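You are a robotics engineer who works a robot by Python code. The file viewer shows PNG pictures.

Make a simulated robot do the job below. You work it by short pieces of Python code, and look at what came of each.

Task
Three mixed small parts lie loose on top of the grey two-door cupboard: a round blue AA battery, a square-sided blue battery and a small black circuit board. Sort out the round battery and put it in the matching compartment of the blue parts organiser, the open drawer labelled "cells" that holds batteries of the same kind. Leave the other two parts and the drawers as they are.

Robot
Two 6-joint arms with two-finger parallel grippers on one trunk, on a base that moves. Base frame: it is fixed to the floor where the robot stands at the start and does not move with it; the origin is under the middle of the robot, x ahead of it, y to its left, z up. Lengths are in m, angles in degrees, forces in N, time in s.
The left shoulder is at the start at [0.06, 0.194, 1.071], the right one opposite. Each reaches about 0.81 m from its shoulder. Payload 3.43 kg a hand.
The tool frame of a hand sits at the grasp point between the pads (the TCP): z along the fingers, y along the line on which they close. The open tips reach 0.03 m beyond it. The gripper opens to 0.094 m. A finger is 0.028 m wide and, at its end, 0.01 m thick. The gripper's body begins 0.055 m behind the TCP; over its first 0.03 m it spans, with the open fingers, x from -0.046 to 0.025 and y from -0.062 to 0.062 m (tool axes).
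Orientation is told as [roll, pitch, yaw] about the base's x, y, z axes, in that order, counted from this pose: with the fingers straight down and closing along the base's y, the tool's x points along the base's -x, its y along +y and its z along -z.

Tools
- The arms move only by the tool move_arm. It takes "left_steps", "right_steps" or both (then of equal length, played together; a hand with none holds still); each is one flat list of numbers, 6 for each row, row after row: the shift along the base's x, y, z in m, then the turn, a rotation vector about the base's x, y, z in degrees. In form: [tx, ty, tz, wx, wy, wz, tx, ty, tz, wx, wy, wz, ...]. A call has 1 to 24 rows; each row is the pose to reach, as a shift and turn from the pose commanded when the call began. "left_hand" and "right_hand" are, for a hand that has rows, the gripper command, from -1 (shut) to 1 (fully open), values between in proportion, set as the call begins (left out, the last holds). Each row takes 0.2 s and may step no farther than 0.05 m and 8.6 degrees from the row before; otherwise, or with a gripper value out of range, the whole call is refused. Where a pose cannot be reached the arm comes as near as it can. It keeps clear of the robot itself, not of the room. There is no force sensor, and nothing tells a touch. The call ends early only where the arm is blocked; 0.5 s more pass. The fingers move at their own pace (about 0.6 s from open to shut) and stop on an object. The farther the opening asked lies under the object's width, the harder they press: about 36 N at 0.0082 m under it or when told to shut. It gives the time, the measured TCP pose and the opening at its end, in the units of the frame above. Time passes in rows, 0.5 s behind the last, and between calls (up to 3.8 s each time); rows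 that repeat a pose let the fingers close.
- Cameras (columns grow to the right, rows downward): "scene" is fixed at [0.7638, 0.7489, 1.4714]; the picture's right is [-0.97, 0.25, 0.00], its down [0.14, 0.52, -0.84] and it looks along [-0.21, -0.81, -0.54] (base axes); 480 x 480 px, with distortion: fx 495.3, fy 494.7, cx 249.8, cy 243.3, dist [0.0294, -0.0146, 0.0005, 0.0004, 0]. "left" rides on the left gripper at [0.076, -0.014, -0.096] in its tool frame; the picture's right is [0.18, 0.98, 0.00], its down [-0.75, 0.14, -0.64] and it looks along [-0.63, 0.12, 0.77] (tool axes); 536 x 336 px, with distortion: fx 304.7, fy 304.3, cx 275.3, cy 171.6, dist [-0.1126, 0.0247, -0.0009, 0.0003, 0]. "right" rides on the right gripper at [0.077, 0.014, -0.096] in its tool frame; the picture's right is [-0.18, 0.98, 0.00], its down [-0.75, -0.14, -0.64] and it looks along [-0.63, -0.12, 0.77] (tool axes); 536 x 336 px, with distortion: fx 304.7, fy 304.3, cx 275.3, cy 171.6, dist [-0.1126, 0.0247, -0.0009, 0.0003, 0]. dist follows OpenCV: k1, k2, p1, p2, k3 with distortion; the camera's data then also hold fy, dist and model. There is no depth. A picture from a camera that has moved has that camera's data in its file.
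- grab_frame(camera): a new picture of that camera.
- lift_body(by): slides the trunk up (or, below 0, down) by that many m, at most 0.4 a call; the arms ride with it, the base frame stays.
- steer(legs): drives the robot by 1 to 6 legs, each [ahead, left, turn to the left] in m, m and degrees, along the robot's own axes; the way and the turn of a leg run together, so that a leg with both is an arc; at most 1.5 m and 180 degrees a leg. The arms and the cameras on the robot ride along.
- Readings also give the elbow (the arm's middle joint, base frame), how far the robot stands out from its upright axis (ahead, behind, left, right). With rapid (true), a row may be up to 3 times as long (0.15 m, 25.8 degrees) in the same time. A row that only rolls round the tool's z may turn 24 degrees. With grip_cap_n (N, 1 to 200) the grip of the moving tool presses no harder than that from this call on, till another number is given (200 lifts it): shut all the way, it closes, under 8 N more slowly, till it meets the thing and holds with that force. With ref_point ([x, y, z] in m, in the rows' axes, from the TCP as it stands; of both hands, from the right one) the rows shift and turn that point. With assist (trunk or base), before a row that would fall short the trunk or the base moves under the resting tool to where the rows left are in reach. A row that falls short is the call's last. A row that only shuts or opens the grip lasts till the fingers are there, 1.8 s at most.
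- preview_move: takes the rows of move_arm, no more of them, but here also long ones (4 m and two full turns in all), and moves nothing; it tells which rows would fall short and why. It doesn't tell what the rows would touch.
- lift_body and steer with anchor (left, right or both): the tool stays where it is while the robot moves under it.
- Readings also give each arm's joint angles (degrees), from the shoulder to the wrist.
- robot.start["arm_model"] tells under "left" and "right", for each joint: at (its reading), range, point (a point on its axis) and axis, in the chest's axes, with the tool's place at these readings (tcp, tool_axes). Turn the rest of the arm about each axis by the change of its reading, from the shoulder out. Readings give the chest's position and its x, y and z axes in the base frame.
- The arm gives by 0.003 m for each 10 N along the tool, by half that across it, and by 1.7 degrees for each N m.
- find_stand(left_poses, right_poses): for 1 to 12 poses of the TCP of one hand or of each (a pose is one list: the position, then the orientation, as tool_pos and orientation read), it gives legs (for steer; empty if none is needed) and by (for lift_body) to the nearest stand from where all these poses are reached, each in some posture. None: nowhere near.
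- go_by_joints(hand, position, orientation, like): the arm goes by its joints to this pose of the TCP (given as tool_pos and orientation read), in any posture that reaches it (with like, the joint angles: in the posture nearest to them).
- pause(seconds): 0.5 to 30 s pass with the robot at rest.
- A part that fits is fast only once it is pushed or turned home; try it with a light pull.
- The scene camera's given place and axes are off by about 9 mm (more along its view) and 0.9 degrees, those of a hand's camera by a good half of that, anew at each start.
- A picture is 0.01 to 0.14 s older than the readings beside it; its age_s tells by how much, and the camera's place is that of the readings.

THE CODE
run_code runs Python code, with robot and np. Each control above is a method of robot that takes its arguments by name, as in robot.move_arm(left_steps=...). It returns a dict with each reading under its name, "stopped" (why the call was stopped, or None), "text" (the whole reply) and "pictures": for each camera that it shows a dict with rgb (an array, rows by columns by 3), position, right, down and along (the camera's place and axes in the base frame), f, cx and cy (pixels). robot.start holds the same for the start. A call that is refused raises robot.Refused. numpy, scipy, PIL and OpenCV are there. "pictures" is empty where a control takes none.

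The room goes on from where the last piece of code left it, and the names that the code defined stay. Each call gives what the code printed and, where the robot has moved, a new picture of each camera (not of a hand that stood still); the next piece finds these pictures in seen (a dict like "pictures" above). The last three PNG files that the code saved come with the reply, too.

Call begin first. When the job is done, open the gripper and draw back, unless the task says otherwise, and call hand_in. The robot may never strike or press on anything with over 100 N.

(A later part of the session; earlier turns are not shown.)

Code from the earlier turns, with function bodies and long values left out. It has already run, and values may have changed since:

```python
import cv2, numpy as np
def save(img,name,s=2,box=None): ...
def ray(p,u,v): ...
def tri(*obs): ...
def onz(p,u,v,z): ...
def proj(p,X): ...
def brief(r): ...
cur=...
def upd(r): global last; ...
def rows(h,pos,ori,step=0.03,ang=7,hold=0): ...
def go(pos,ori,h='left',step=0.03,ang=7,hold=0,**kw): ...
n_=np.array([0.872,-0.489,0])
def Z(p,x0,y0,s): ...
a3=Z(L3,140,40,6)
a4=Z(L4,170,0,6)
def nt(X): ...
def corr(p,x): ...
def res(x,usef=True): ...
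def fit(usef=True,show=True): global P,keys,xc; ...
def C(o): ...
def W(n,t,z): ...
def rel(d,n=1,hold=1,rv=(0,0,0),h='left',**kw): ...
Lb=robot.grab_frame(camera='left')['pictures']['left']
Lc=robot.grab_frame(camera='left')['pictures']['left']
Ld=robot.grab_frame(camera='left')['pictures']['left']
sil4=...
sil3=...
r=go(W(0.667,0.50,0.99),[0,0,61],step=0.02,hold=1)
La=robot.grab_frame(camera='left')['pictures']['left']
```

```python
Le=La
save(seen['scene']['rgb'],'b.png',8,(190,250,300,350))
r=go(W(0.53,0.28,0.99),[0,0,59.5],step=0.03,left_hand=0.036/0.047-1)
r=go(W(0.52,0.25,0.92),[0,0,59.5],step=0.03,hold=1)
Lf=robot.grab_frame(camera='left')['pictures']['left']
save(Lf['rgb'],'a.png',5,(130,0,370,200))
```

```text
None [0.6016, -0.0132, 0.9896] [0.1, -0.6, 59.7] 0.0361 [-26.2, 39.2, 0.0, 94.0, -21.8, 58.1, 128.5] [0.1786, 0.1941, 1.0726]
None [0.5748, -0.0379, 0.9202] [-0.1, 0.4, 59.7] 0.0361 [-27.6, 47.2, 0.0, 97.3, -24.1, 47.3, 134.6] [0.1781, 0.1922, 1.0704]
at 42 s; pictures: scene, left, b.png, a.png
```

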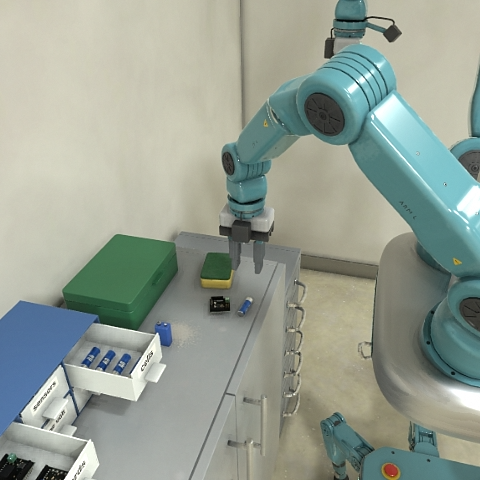

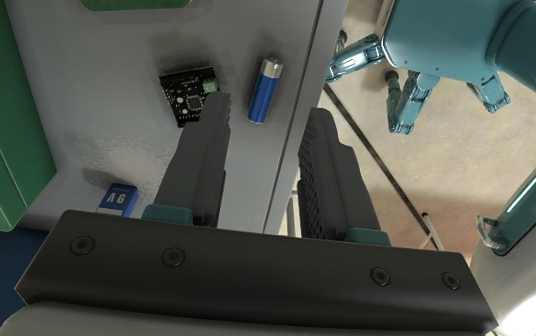

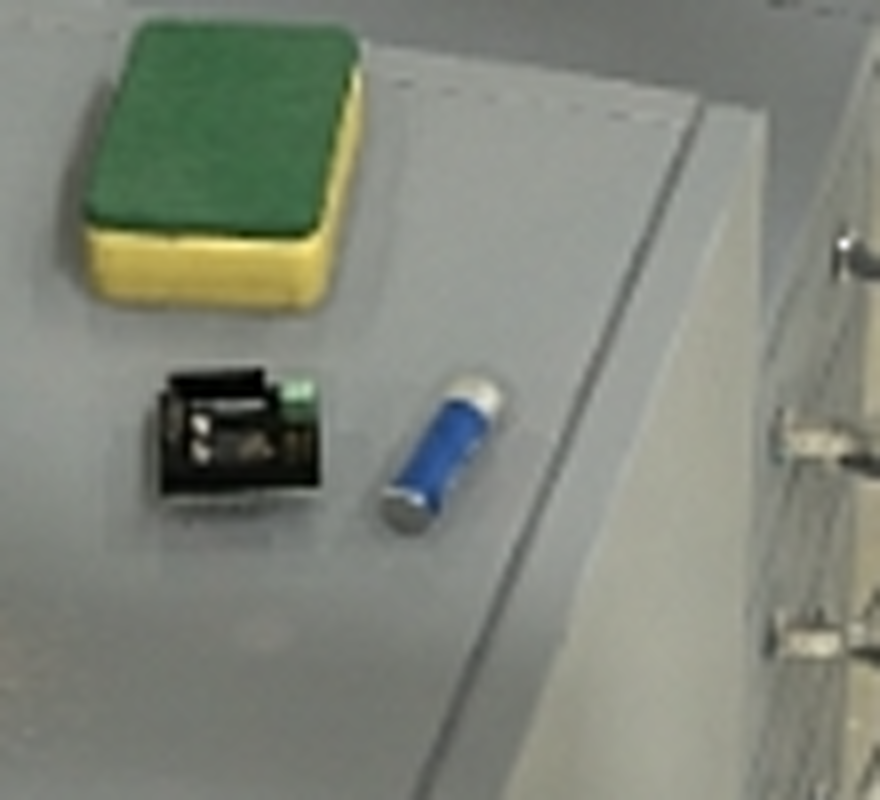

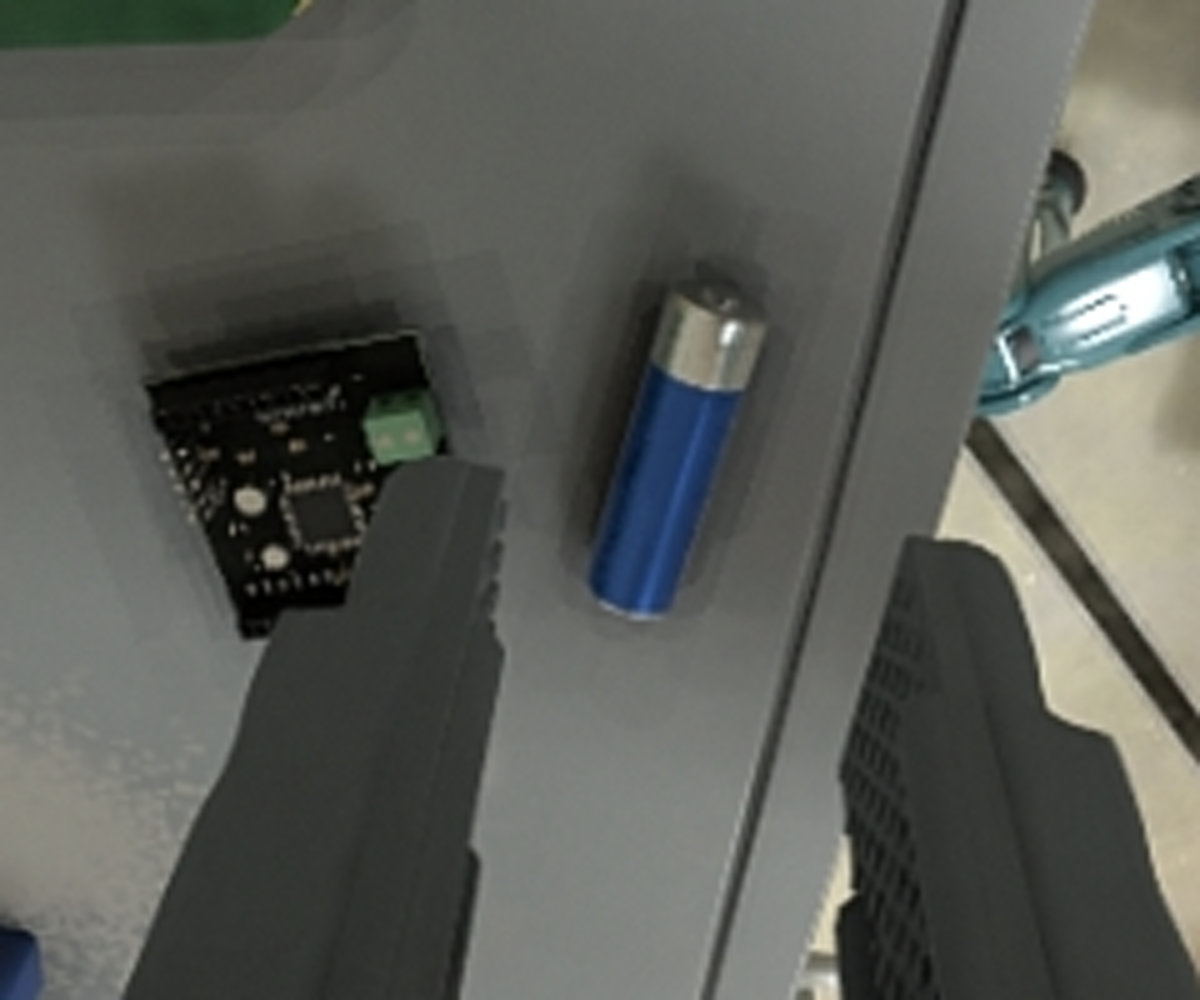

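```python
af=Z(Lf,130,0,5)
zc=0.8035
Q=[onz(*C(af(*p)),zc) for p in [(668,295),(767,322),(591,580),(674,603)]]
e0=(Q[0]+Q[1])/2;e1=(Q[2]+Q[3])/2;d=e1-e0
print(nt(e0),nt(e1),'len',np.linalg.norm(d),'w',np.linalg.norm(Q[0]-Q[1]),np.linalg.norm(Q[2]-Q[3]),'ang',np.degrees(np.arctan2(d[1],d[0])))
for p,z in(((418,333),0.803),((445,440),0.812),((425,455),0.815)):print('board',nt(onz(*C(af(*p)),z)))
yaw=float(np.degrees(np.arctan2(d[1],d[0])))
G=(e0+e1)/2;G[2]=0.8275
r=go(G+[0,0,0.05],[0,0,yaw],left_hand=0.025/0.047-1,step=0.015,hold=2)
r=go(G+[0,0,0.025],[0,0,yaw],step=0.01,hold=2)
Lg=robot.grab_frame(camera='left')['pictures']['left']
save(Lg['rgb'],'a.png',5,(140,20,360,200))
print(nt(G),nt(cur['left'][0]))
```

```text
[0.5179 0.2459 0.8035] [0.5239 0.2936 0.8035] len 0.04809150132819732 w 0.014682302271782785 0.013805795884337791 ang 53.5828356267966
board [0.56   0.2562 0.803 ]
board [0.5542 0.268  0.812 ]
board [0.5565 0.2693 0.815 ]
None [0.5873, -0.0167, 0.8747] [-0.1, 0.1, 53.5] 0.025 [-23.1, 50.6, 0.0, 100.2, -28.6, 41.0, 129.3] [0.1783, 0.1927, 1.0704]
None [0.587, -0.0212, 0.8546] [-0.1, 0.1, 53.5] 0.025 [-22.7, 53.4, 0.0, 99.8, -30.2, 38.8, 131.0] [0.1789, 0.1946, 1.0708]
[0.5209 0.2697 0.8275] [0.5222 0.2686 0.8546]
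at 44 s; pictures: scene, left, a.png
```

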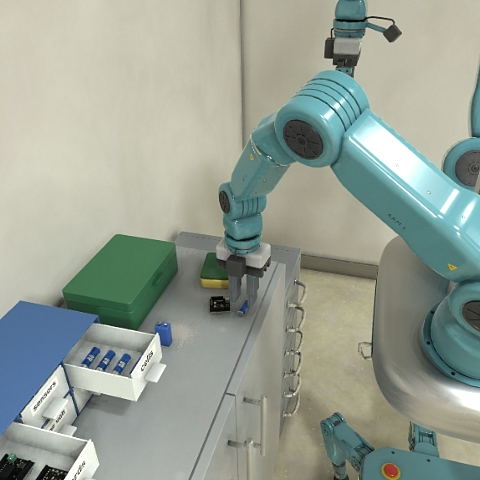

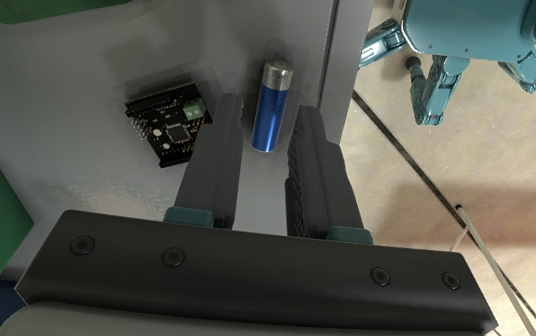

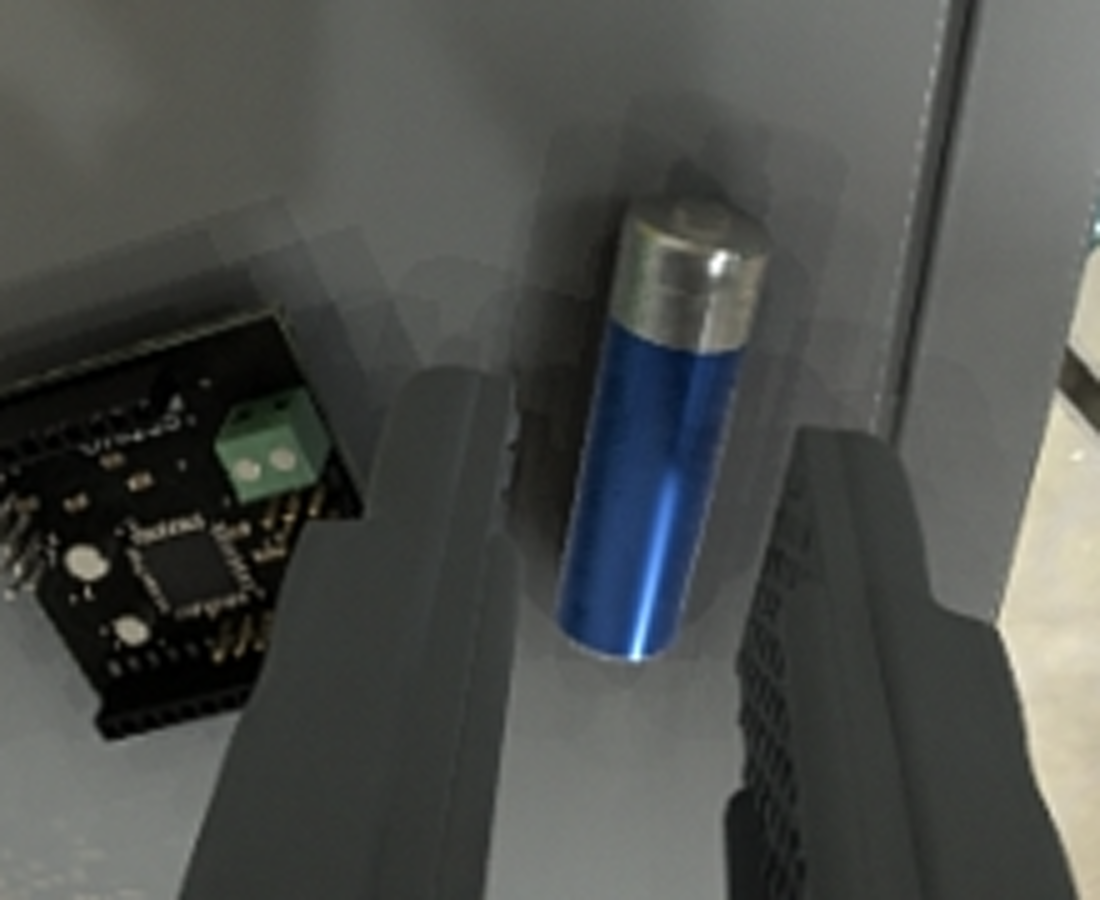

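```python
ag=Z(Lg,140,20,5)
Q=[onz(*C(ag(*p)),zc) for p in [(625,215),(770,243),(556,615),(677,637)]]
e0=(Q[0]+Q[1])/2;e1=(Q[2]+Q[3])/2;d=e1-e0
print(nt(e0),nt(e1),'len',np.linalg.norm(d),'w',np.linalg.norm(Q[0]-Q[1]),np.linalg.norm(Q[2]-Q[3]),'ang',np.degrees(np.arctan2(d[1],d[0])))
G=(e0+e1)/2;G[2]=0.834
print(nt(G))
r=rel(G-cur['left'][0],n=4,hold=2)
ims=[]
for i in range(4):
    r=rel([0,0,-0.0015],hold=2)
    ims.append(robot.grab_frame(camera='left')['pictures']['left'])
save(np.hstack([p['rgb'][50:200,200:330] for p in ims]),'a.png',3)
```

```text
[0.5185 0.2448 0.8035] [0.5247 0.2932 0.8035] len 0.04881029604499445 w 0.014620875486782543 0.0145715476185613 ang 53.32965660804944
[0.5216 0.269  0.834 ]
None [0.52   0.2684 0.8345] [-0.1, 0.1, 53.5] 0.025
None [0.5195 0.2674 0.8331] [-0.1, 0.1, 53.5] 0.025
None [0.5202 0.268  0.8329] [-0.1, 0.1, 53.5] 0.025
None [0.5208 0.268  0.8301] [-0.1, 0.1, 53.5] 0.025
None [0.5208 0.268  0.8301] [-0.1, 0.0, 53.5] 0.025
at 48 s; pictures: scene, left, a.png
```

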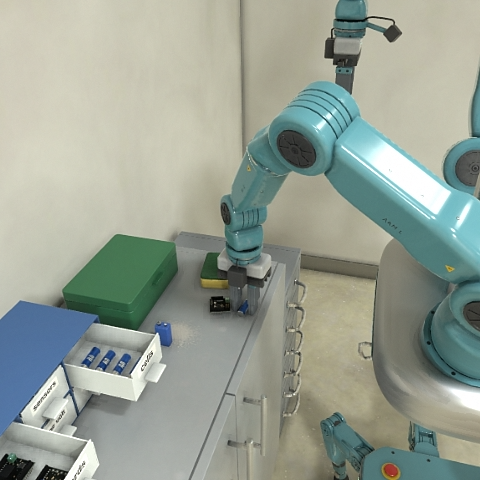

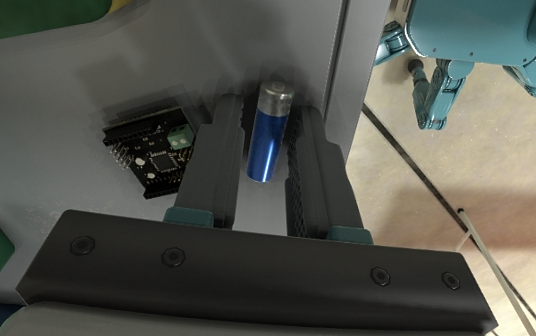

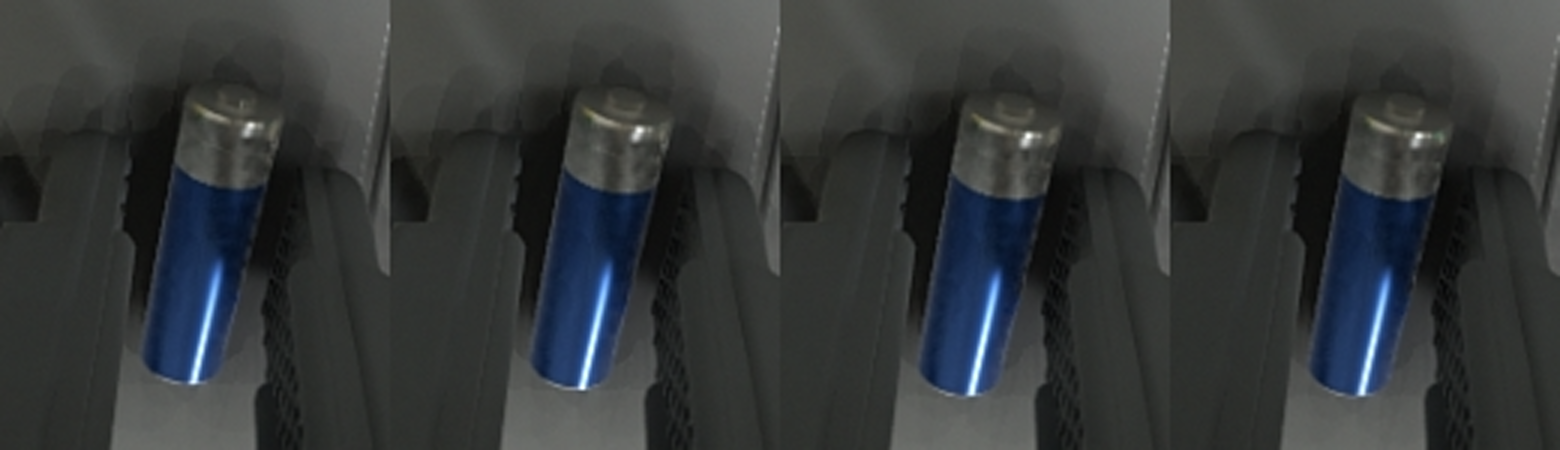

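```python
ims=[]
for i in range(3):
    r=rel([0,0,-0.0015],hold=2)
    ims.append(robot.grab_frame(camera='left')['pictures']['left'])
    if cur['left'][0][2]<0.8268: break
save(np.hstack([p['rgb'][50:200,200:330] for p in ims]),'a.png',4)
```

```text
None [0.5208 0.268  0.8301] [-0.1, 0.1, 53.5] 0.025
None [0.5208 0.268  0.8301] [-0.1, 0.1, 53.6] 0.025
None [0.5208 0.268  0.8301] [-0.1, 0.0, 53.6] 0.025
at 50 s; pictures: scene, a.png
```

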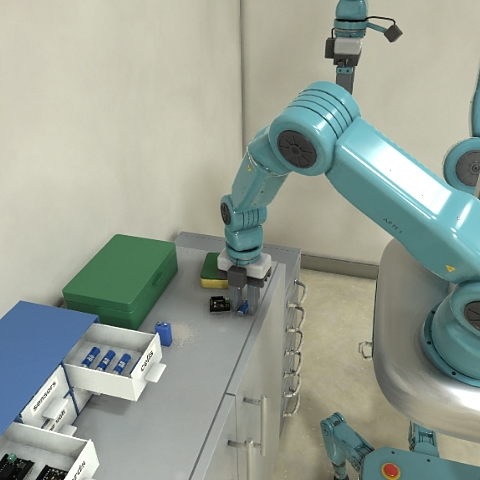

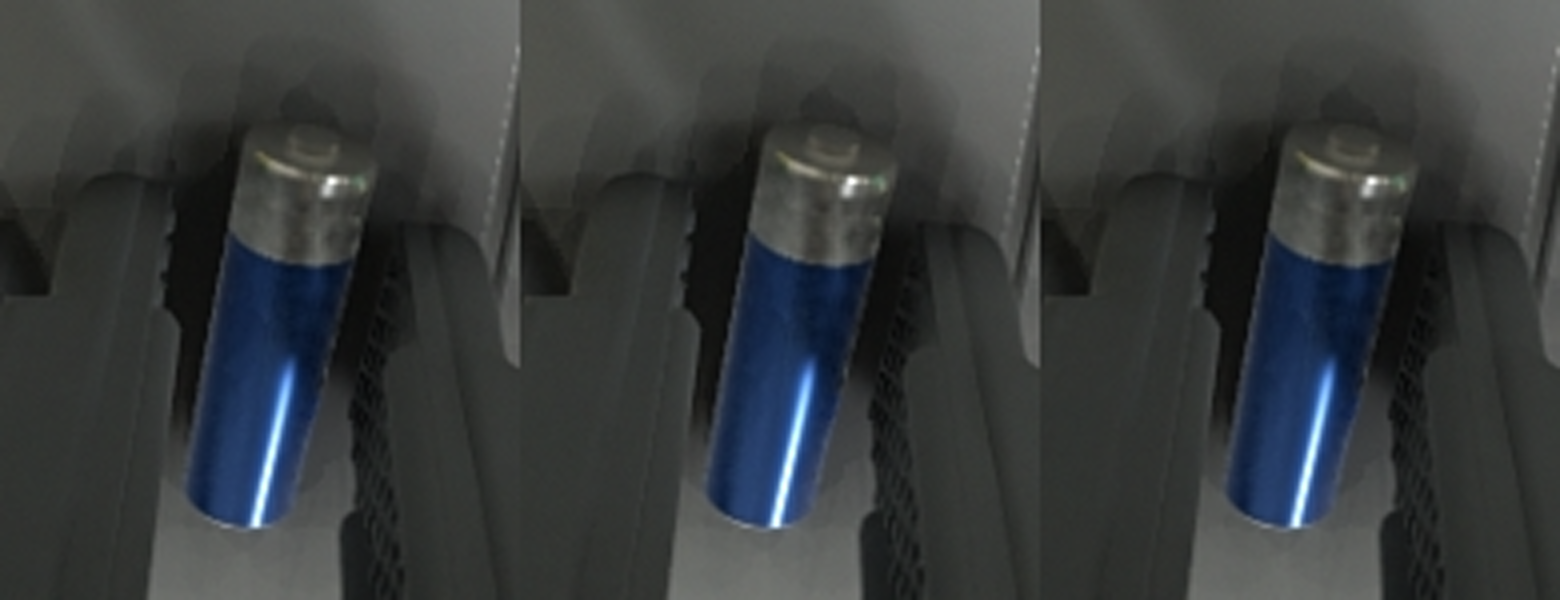

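```python
Lh=ims[-1]
r=rel([0,0,0.04],n=4,hold=1)
r=go(W(0.53,0.345,0.86),[0,0,53.5],step=0.02,hold=1)
r=go(W(0.53,0.345,0.836),[0,0,53.5],step=0.008,hold=2)
zs=[cur['left'][0][2]];ims=[]
for i in range(8):
    r=rel([0,0,-0.002],hold=2);zs.append(cur['left'][0][2])
    ims.append(robot.grab_frame(camera='left')['pictures']['left'])
    if len(zs)>2 and zs[-3]-zs[-1]<0.0006: break
save(np.hstack([p['rgb'][30:180,200:340] for p in ims[-3:]]),'a.png',4)
r=rel([0,0,0.012],n=2,hold=2)
```

```text
None [0.5228 0.2683 0.863 ] [0.0, 0.1, 53.5] 0.025
None [0.6313, 0.0436, 0.862] [-0.2, -0.5, 53.5] 0.025 [-13.8, 47.1, 0.0, 105.0, -33.8, 37.7, 125.1] [0.178, 0.1943, 1.071]
None [0.6286, 0.0402, 0.8362] [0.1, 0.2, 53.4] 0.025 [-12.6, 50.9, 0.0, 104.0, -35.3, 35.0, 126.2] [0.1773, 0.1945, 1.0723]
None [0.5303 0.343  0.8329] [0.1, 0.2, 53.4] 0.025
None [0.5291 0.3437 0.8306] [0.1, 0.2, 53.4] 0.025
None [0.529  0.3441 0.8301] [0.0, 0.1, 53.4] 0.0249
None [0.529  0.3441 0.8301] [0.0, 0.0, 53.6] 0.0249
None [0.5297 0.3435 0.8384] [0.1, 0.2, 53.5] 0.025
at 58 s; pictures: scene, left, a.png
```

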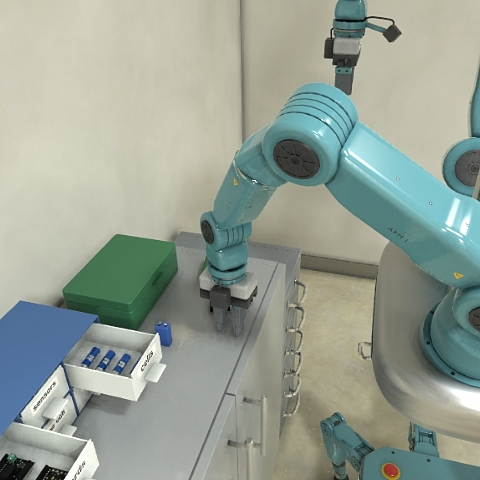

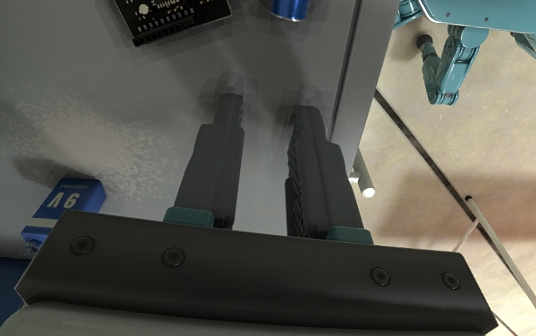

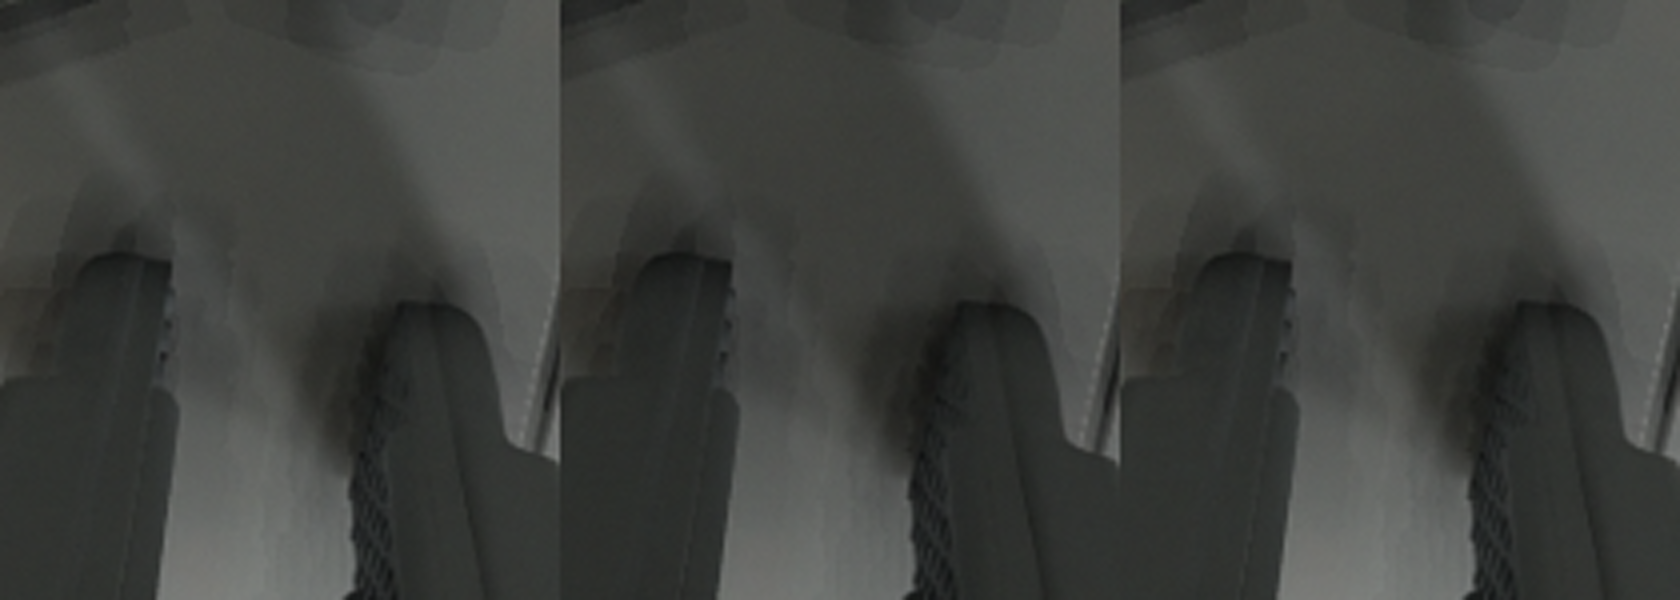

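```python
zc=0.807
ah=Z(Lh,200,50,4)
for a,pts in((ag,[(625,215),(770,243),(556,615),(677,637)]),(af,[(668,295),(767,322),(591,580),(674,603)]),(ah,[(243,140),(377,168),(188,485),(296,505)])):
    Q=[onz(*C(a(*p)),zc) for p in pts]
    e0=(Q[0]+Q[1])/2;e1=(Q[2]+Q[3])/2;d=e1-e0
    print(nt((e0+e1)/2),'len',np.linalg.norm(d),'w',np.linalg.norm(Q[0]-Q[1]),np.linalg.norm(Q[2]-Q[3]),'ang',np.degrees(np.arctan2(d[1],d[0])))
r=rel([0,0,0.025],n=2,hold=0)
r=go(W(0.5208,0.267,0.862),[0,0,53.4],step=0.02,hold=2)
r=go(W(0.5208,0.267,0.840),[0,0,53.4],step=0.006,hold=2)
print(nt(cur['left'][0]))
```

```text
[0.5217 0.2671 0.807 ] len 0.04762008504822314 w 0.014340502083260605 0.014212670403551902 ang 53.23838908276675
[0.5211 0.2681 0.807 ] len 0.047341525112737974 w 0.0144031246609894 0.013603308421115744 ang 53.5900079014789
[0.5216 0.267  0.807 ] len 0.04793271325514555 w 0.014430869689661806 0.014263590010933363 ang 53.73973608722169
None [0.5288 0.3425 0.8624] [0.1, 0.2, 53.5] 0.025
None [0.585, -0.0205, 0.8652] [0.1, 0.2, 53.5] 0.025 [-23.2, 52.0, 0.0, 100.1, -29.1, 39.9, 130.3] [0.1783, 0.1936, 1.0707]
None [0.5853, -0.023, 0.8379] [0.1, 0.2, 53.5] 0.025 [-22.3, 55.7, 0.0, 99.3, -31.3, 37.2, 132.0] [0.1785, 0.1936, 1.0707]
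[0.5216 0.2662 0.8379]
at 62 s; pictures: scene, left
```

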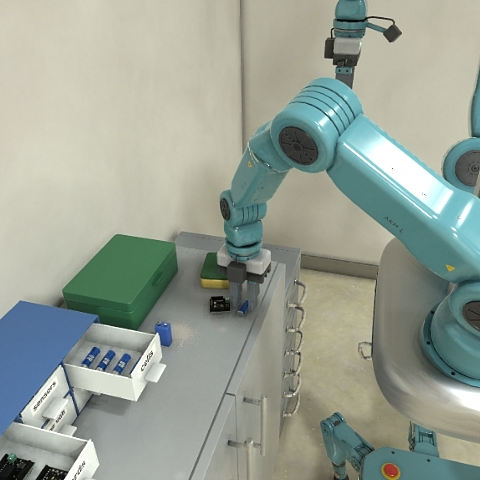

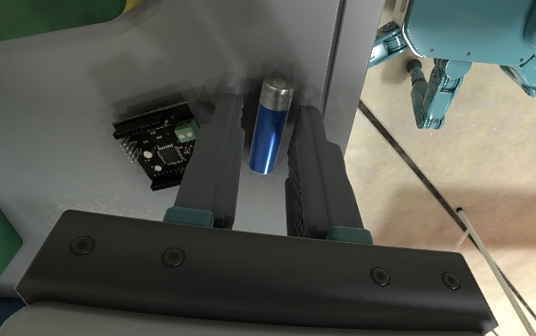

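```python
r=rel([0,0,-0.006],n=3,hold=2)
while cur['left'][0][2]>0.8306:
    r=rel([0,0,-0.0012],hold=2)
r=rel([0,0,0],hold=8,left_hand=-1,grip_cap_n=25)
H=[robot.grab_frame(camera='left')['pictures']['left']]
r=rel([0,0,0.008],n=4,hold=1);H.append(robot.grab_frame(camera='left')['pictures']['left'])
r=rel([0,0,0.012],n=4,hold=1);H.append(robot.grab_frame(camera='left')['pictures']['left'])
save(np.hstack([p['rgb'][50:200,230:320] for p in H]),'a.png',5)
```

```text
None [0.5217 0.267  0.8324] [0.1, 0.2, 53.5] 0.025
None [0.5198 0.2649 0.8323] [0.1, 0.2, 53.5] 0.025
None [0.5207 0.2662 0.8301] [0.0, 0.2, 53.5] 0.025
None [0.5201 0.2652 0.8296] [-0.2, -0.2, 53.1] 0.0132
None [0.5218 0.2665 0.8382] [-0.2, -0.2, 53.1] 0.0132
None [0.5205 0.2668 0.8492] [-0.1, -0.2, 53.1] 0.0132
at 70 s; pictures: scene, left, a.png
```

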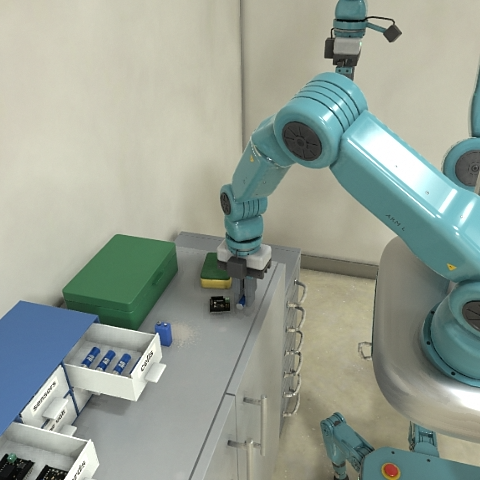

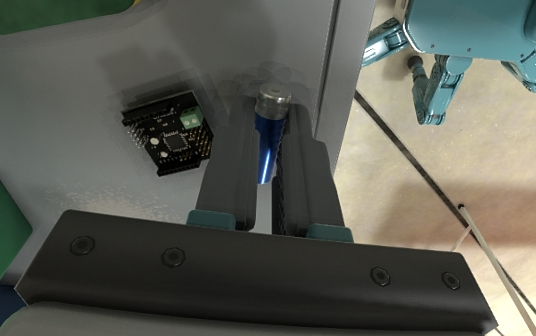

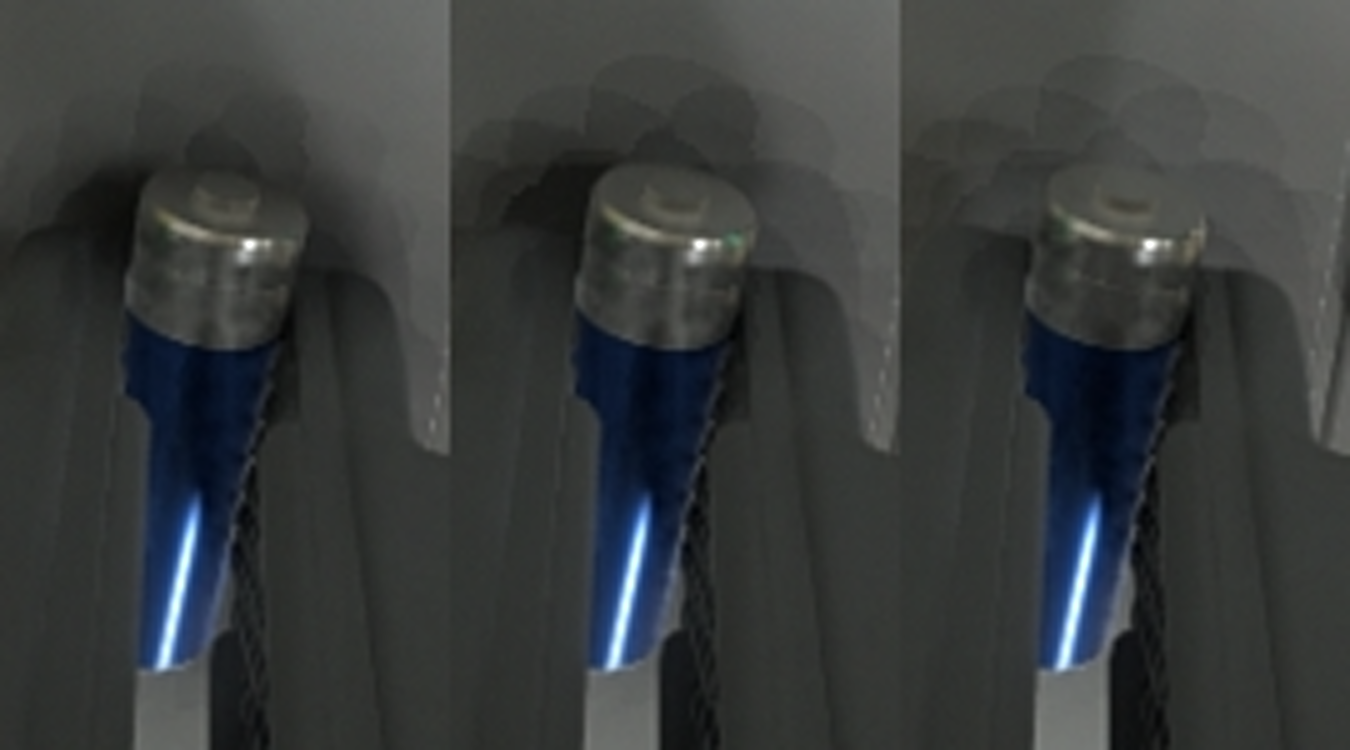

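```python
def snap():
    H.append(robot.grab_frame(camera='left')['pictures']['left'])
    return last['left_opening']>0.011
H=H[-1:]
ok=True
for p,yw in (((0.522,0.335,0.85),53.4),((0.555,0.385,0.85),60.7),((0.555,0.385,0.875),60.7),((0.555,0.385,0.90),60.7),((0.555,0.385,0.93),60.7),((0.555,0.385,0.968),60.7)):
    r=go(W(*p),[0,0,yw],step=0.006,ang=1.5)
    if not snap(): ok=False;break
save(np.hstack([p['rgb'][60:200,240:310] for p in H]),'a.png',3.5)
```

```text
None [0.6198, 0.0367, 0.851] [-0.1, -0.3, 53.5] 0.0132 [-14.6, 48.7, 0.0, 105.8, -34.9, 35.9, 127.7] [0.1785, 0.1937, 1.0707]
None [0.6733, 0.0645, 0.8495] [0.0, 0.4, 60.7] 0.0132 [-7.4, 48.6, 0.0, 100.0, -32.5, 38.7, 124.1] [0.1785, 0.1936, 1.0707]
None [0.6711, 0.0659, 0.8738] [0.1, -0.2, 60.8] 0.0132 [-8.5, 45.7, 0.0, 100.2, -31.0, 41.6, 123.2] [0.1785, 0.1935, 1.0707]
None [0.6712, 0.0633, 0.8993] [-0.1, 0.3, 60.8] 0.0132 [-9.8, 42.6, 0.0, 99.6, -28.3, 44.8, 121.1] [0.1783, 0.1938, 1.0707]
None [0.6749, 0.062, 0.9325] [0.1, -0.4, 60.7] 0.0132 [-11.0, 39.8, 0.0, 97.8, -26.5, 49.7, 119.4] [0.1776, 0.1922, 1.0711]
None [0.6721, 0.065, 0.9673] [0.0, 0.3, 60.8] 0.0132 [-12.4, 35.6, 0.0, 97.3, -24.1, 53.9, 117.6] [0.1776, 0.1924, 1.0711]
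at 81 s; pictures: scene, left, a.png
```

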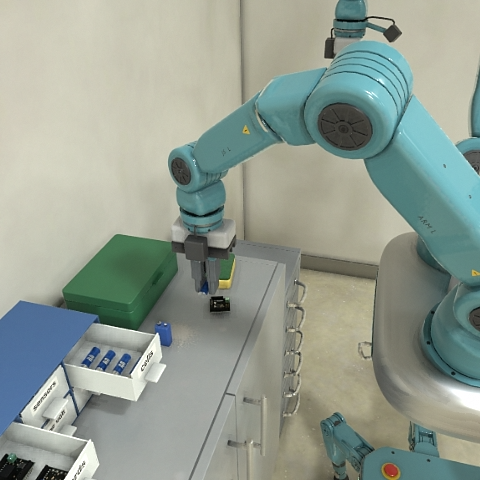

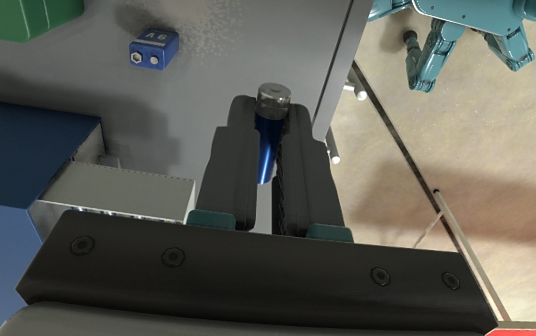

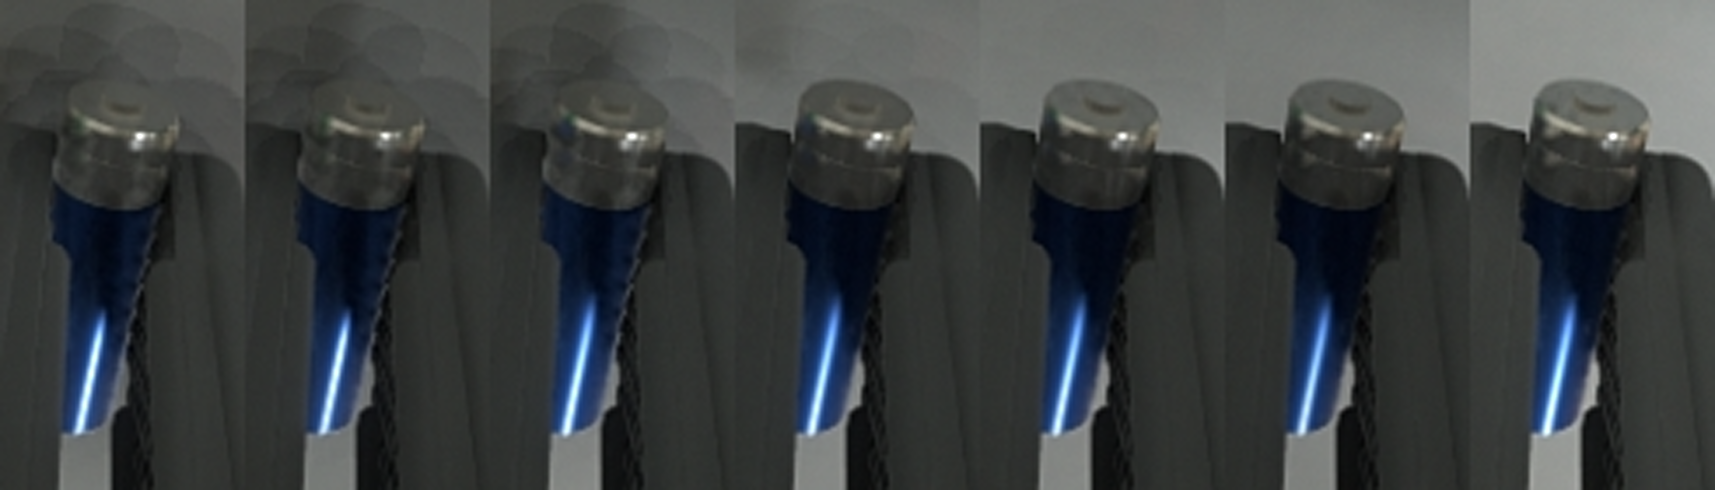

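```python
H=H[-1:]
for p in ((0.56,0.39,0.977),(0.62,0.47,0.977),(0.6663,0.534,0.977)):
    r=go(W(*p),[0,0,60.7],step=0.008,ang=1.5,hold=1)
    if not snap(): break
print(nt(cur['left'][0]))
Li=H[-1]
save(Li['rgb'],'a.png',5,(150,0,410,200))
save(robot.grab_frame(camera='scene')['pictures']['scene']['rgb'],'b.png',7,(40,280,190,420))
```

```text
None [0.6808, 0.0675, 0.9765] [0.2, -0.2, 60.5] 0.0132 [-12.2, 35.6, 0.0, 95.1, -23.9, 56.4, 116.5] [0.178, 0.1921, 1.0711]
None [0.7702, 0.1059, 0.9765] [-0.5, 0.2, 60.7] 0.0132 [-2.4, 41.3, 0.0, 77.8, -22.3, 63.2, 102.7] [0.178, 0.1924, 1.0711]
None [0.8433, 0.1394, 0.9778] [0.3, -0.1, 60.6] 0.0132 [4.0, 50.5, 0.0, 55.2, -21.0, 74.1, 91.6] [0.1779, 0.1921, 1.0711]
[0.6672 0.5339 0.9778]
at 87 s; pictures: scene, left, a.png, b.png
```

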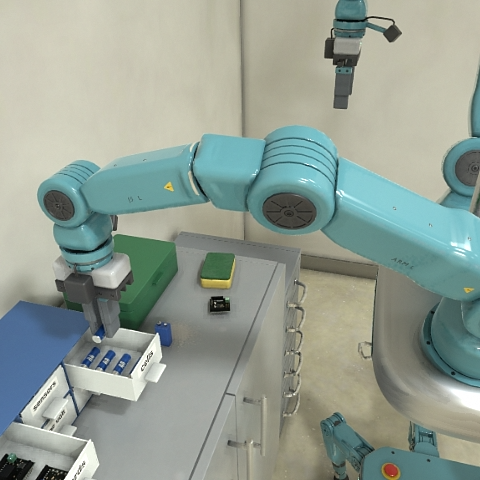

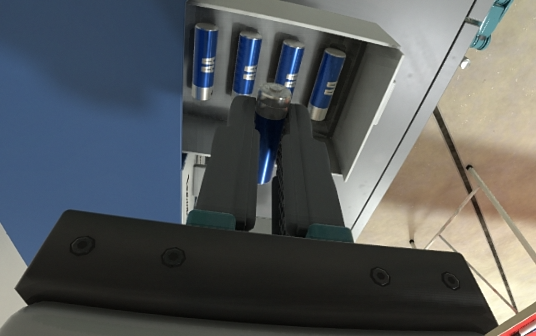

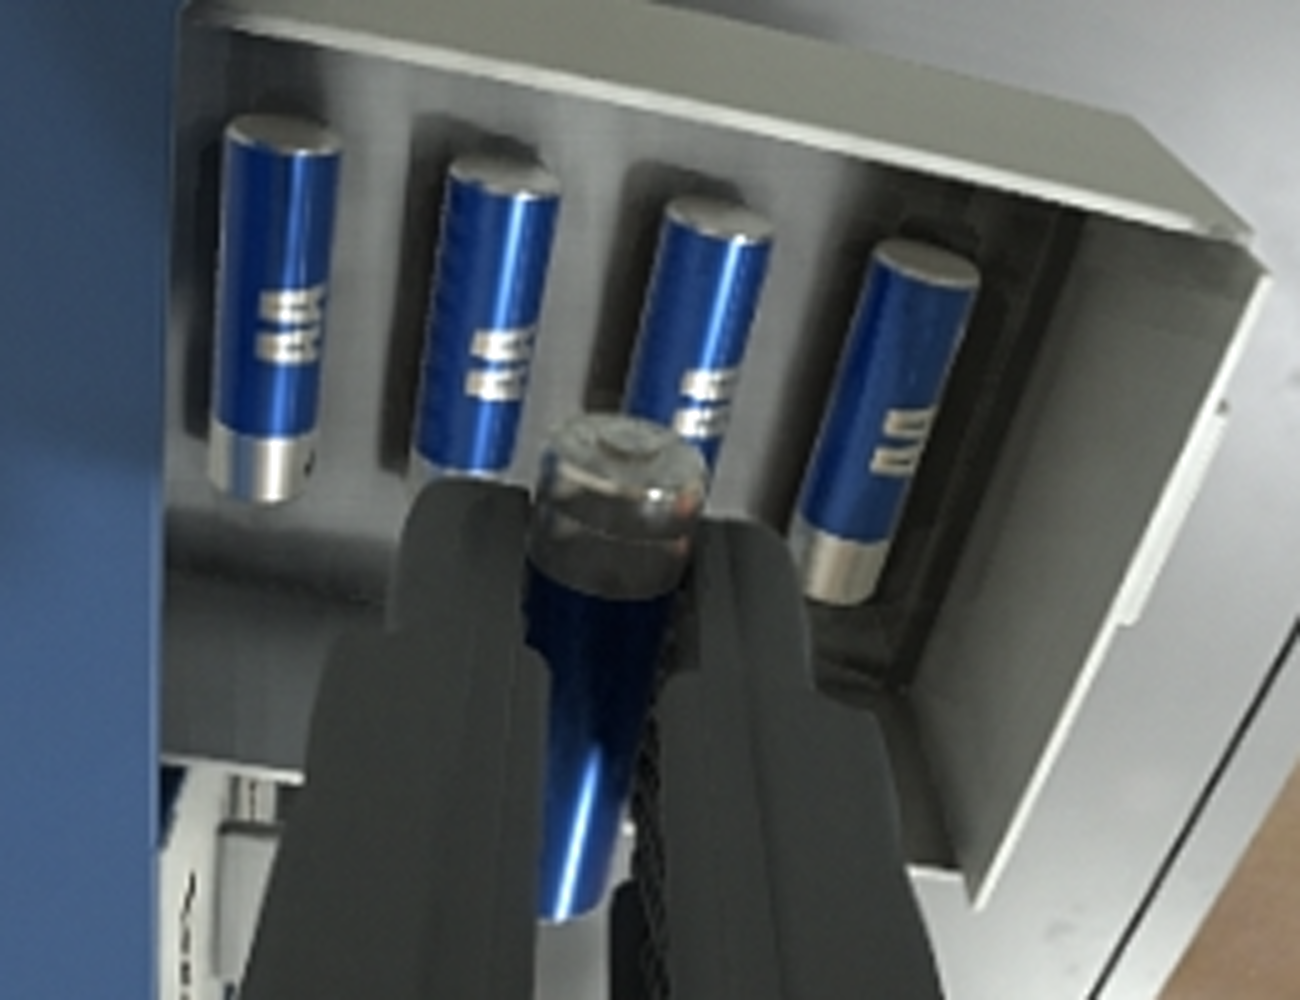

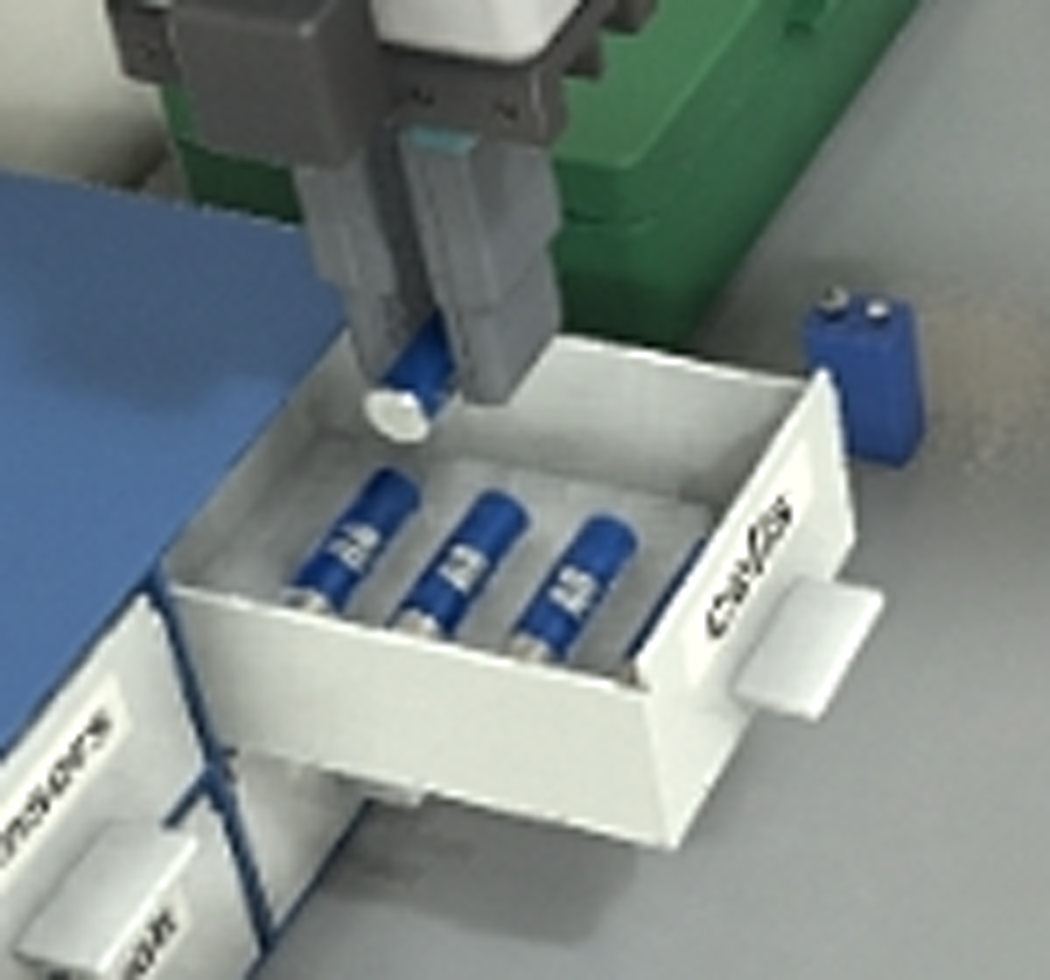

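```python
ai=Z(Li,150,0,5)
sili={'b1':[(874,255),(980,280),(803,522),(892,540)],'b2':[(665,213),(773,230),None,None],'b3':[(449,172),(559,190),(415,455),(515,470)],'b4':[(224,132),(339,143),(215,425),(317,432)]}
for k in sili:
    o=[]
    for i in(0,2):
        if sili[k][i] is None: continue
        ob=[C(ai(*np.mean(sili[k][i:i+2],0))),C(a4(*np.mean(sil4[k][i:i+2],0)))]
        if k in sil3: ob.append(C(a3(*np.mean(sil3[k][i:i+2],0))))
        X,e=tri(*ob);o.append(nt(X))
        print(k,i,nt(X),[float(x) for x in e],np.linalg.norm(onz(*C(ai(*sili[k][i])),X[2])-onz(*C(ai(*sili[k][i+1])),X[2])).round(4))
r=rel(W(0.6663,0.535,0.932)-cur['left'][0],n=8,hold=2)
snap();Lj=H[-1]
save(Lj['rgb'],'a.png',5,(150,0,410,200))
```

```text
b1 0 [0.6245 0.5154 0.8733] [0.0013, 0.0006, 0.0009] 0.0149
b1 2 [0.625  0.554  0.8757] [0.0014, 0.0009, 0.0015] 0.0136
b2 0 [0.6529 0.5138 0.8748] [0.0011, 0.001, 0.0013] 0.0141
b3 0 [0.6808 0.5132 0.8748] [0.001, 0.0009, 0.001] 0.0139
b3 2 [0.6808 0.5523 0.8765] [0.0012, 0.0006, 0.0014] 0.014
b4 0 [0.7089 0.5121 0.8749] [0.0008, 0.0008] 0.0142
b4 2 [0.7067 0.5427 0.893 ] [0.0004, 0.0004] 0.0128
None [0.6636 0.5357 0.9303] [0.2, -0.1, 60.6] 0.0132
at 89 s; pictures: scene, left, a.png
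```

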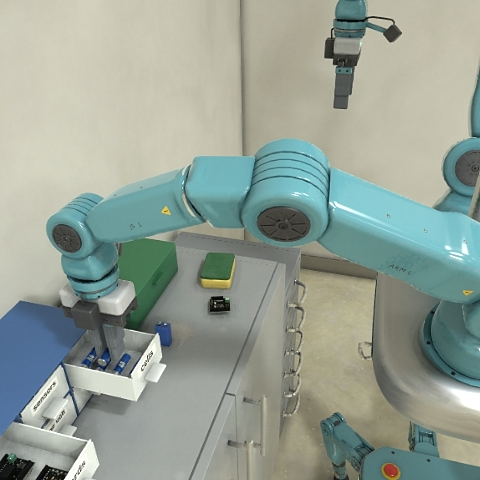

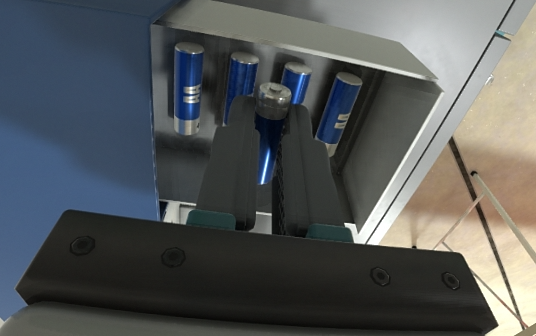

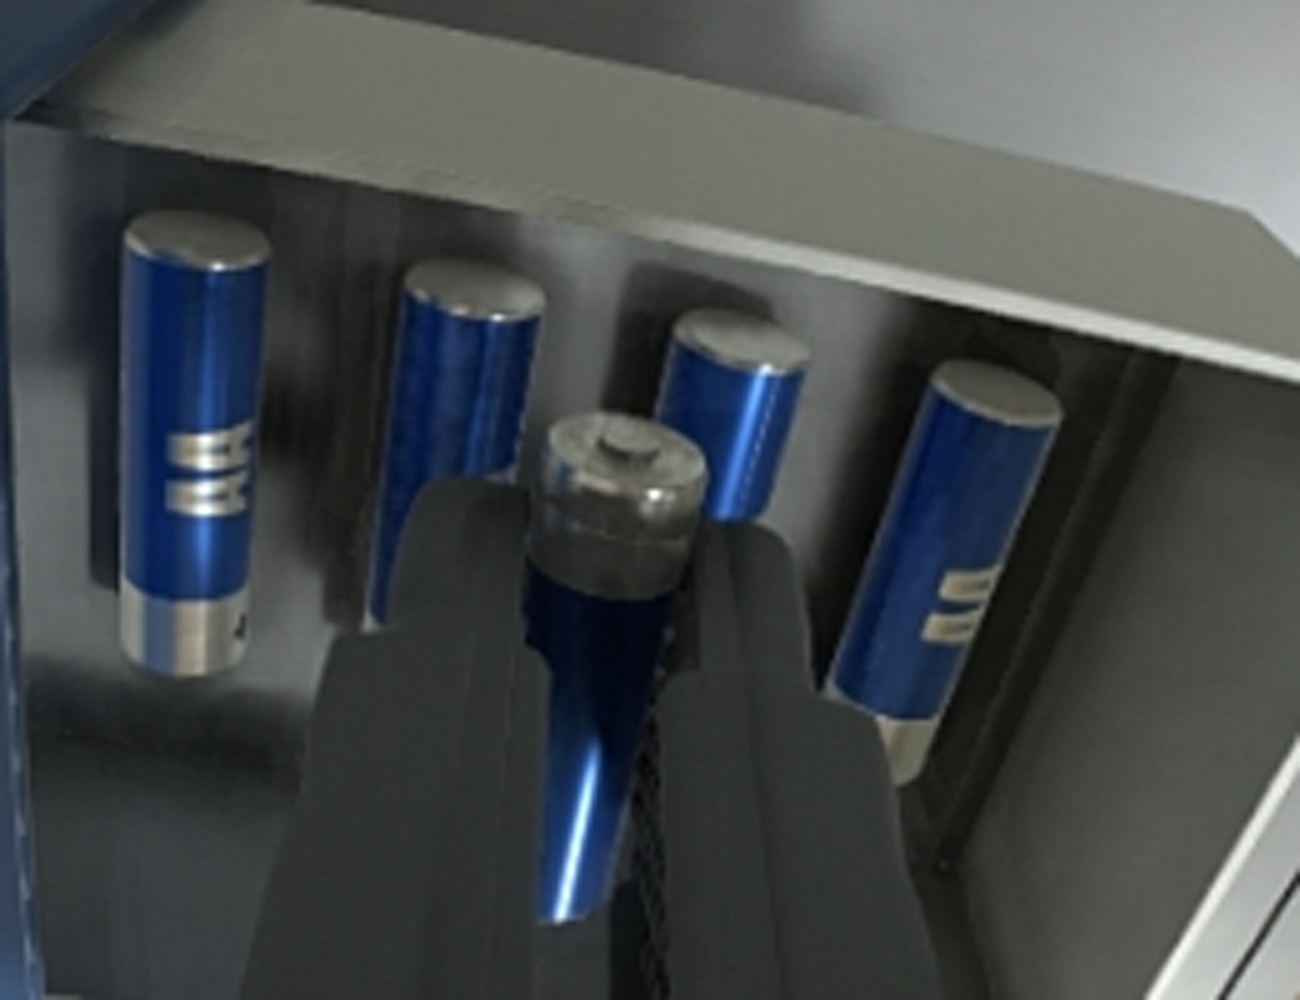

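```python
aj=Z(Lj,150,0,5)
for k,p,pi in(('b2',(742,342),(719,220)),('b3',(475,290),(504,177)),('b4',(198,240),(282,135))):
    print(k,nt(tri(C(aj(*p)),C(ai(*pi)),C(a4(*np.mean(sil4[k][:2],0))))[0]),nt(onz(*C(aj(*p)),0.877)))
print('held',nt(onz(*C(aj(627,460)),cur['left'][0][2]-0.023)))
r=rel(0.003*n_+[0,0,-0.011],n=5,hold=3)
snap();Lk=H[-1]
save(Lk['rgb'],'a.png',6,(170,20,390,200))
save(robot.grab_frame(camera='scene')['pictures']['scene']['rgb'],'b.png',7,(40,280,190,420))
```

```text
b2 [0.6522 0.5154 0.8672] [0.6535 0.5115 0.877 ]
b3 [0.681  0.514  0.8697] [0.6807 0.5108 0.877 ]
b4 [0.7092 0.5126 0.8717] [0.7079 0.5101 0.877 ]
held [0.6658 0.5121 0.9073]
None [0.668  0.5361 0.9207] [0.2, -0.1, 60.6] 0.0132
at 91 s; pictures: scene, left, a.png, b.png
```

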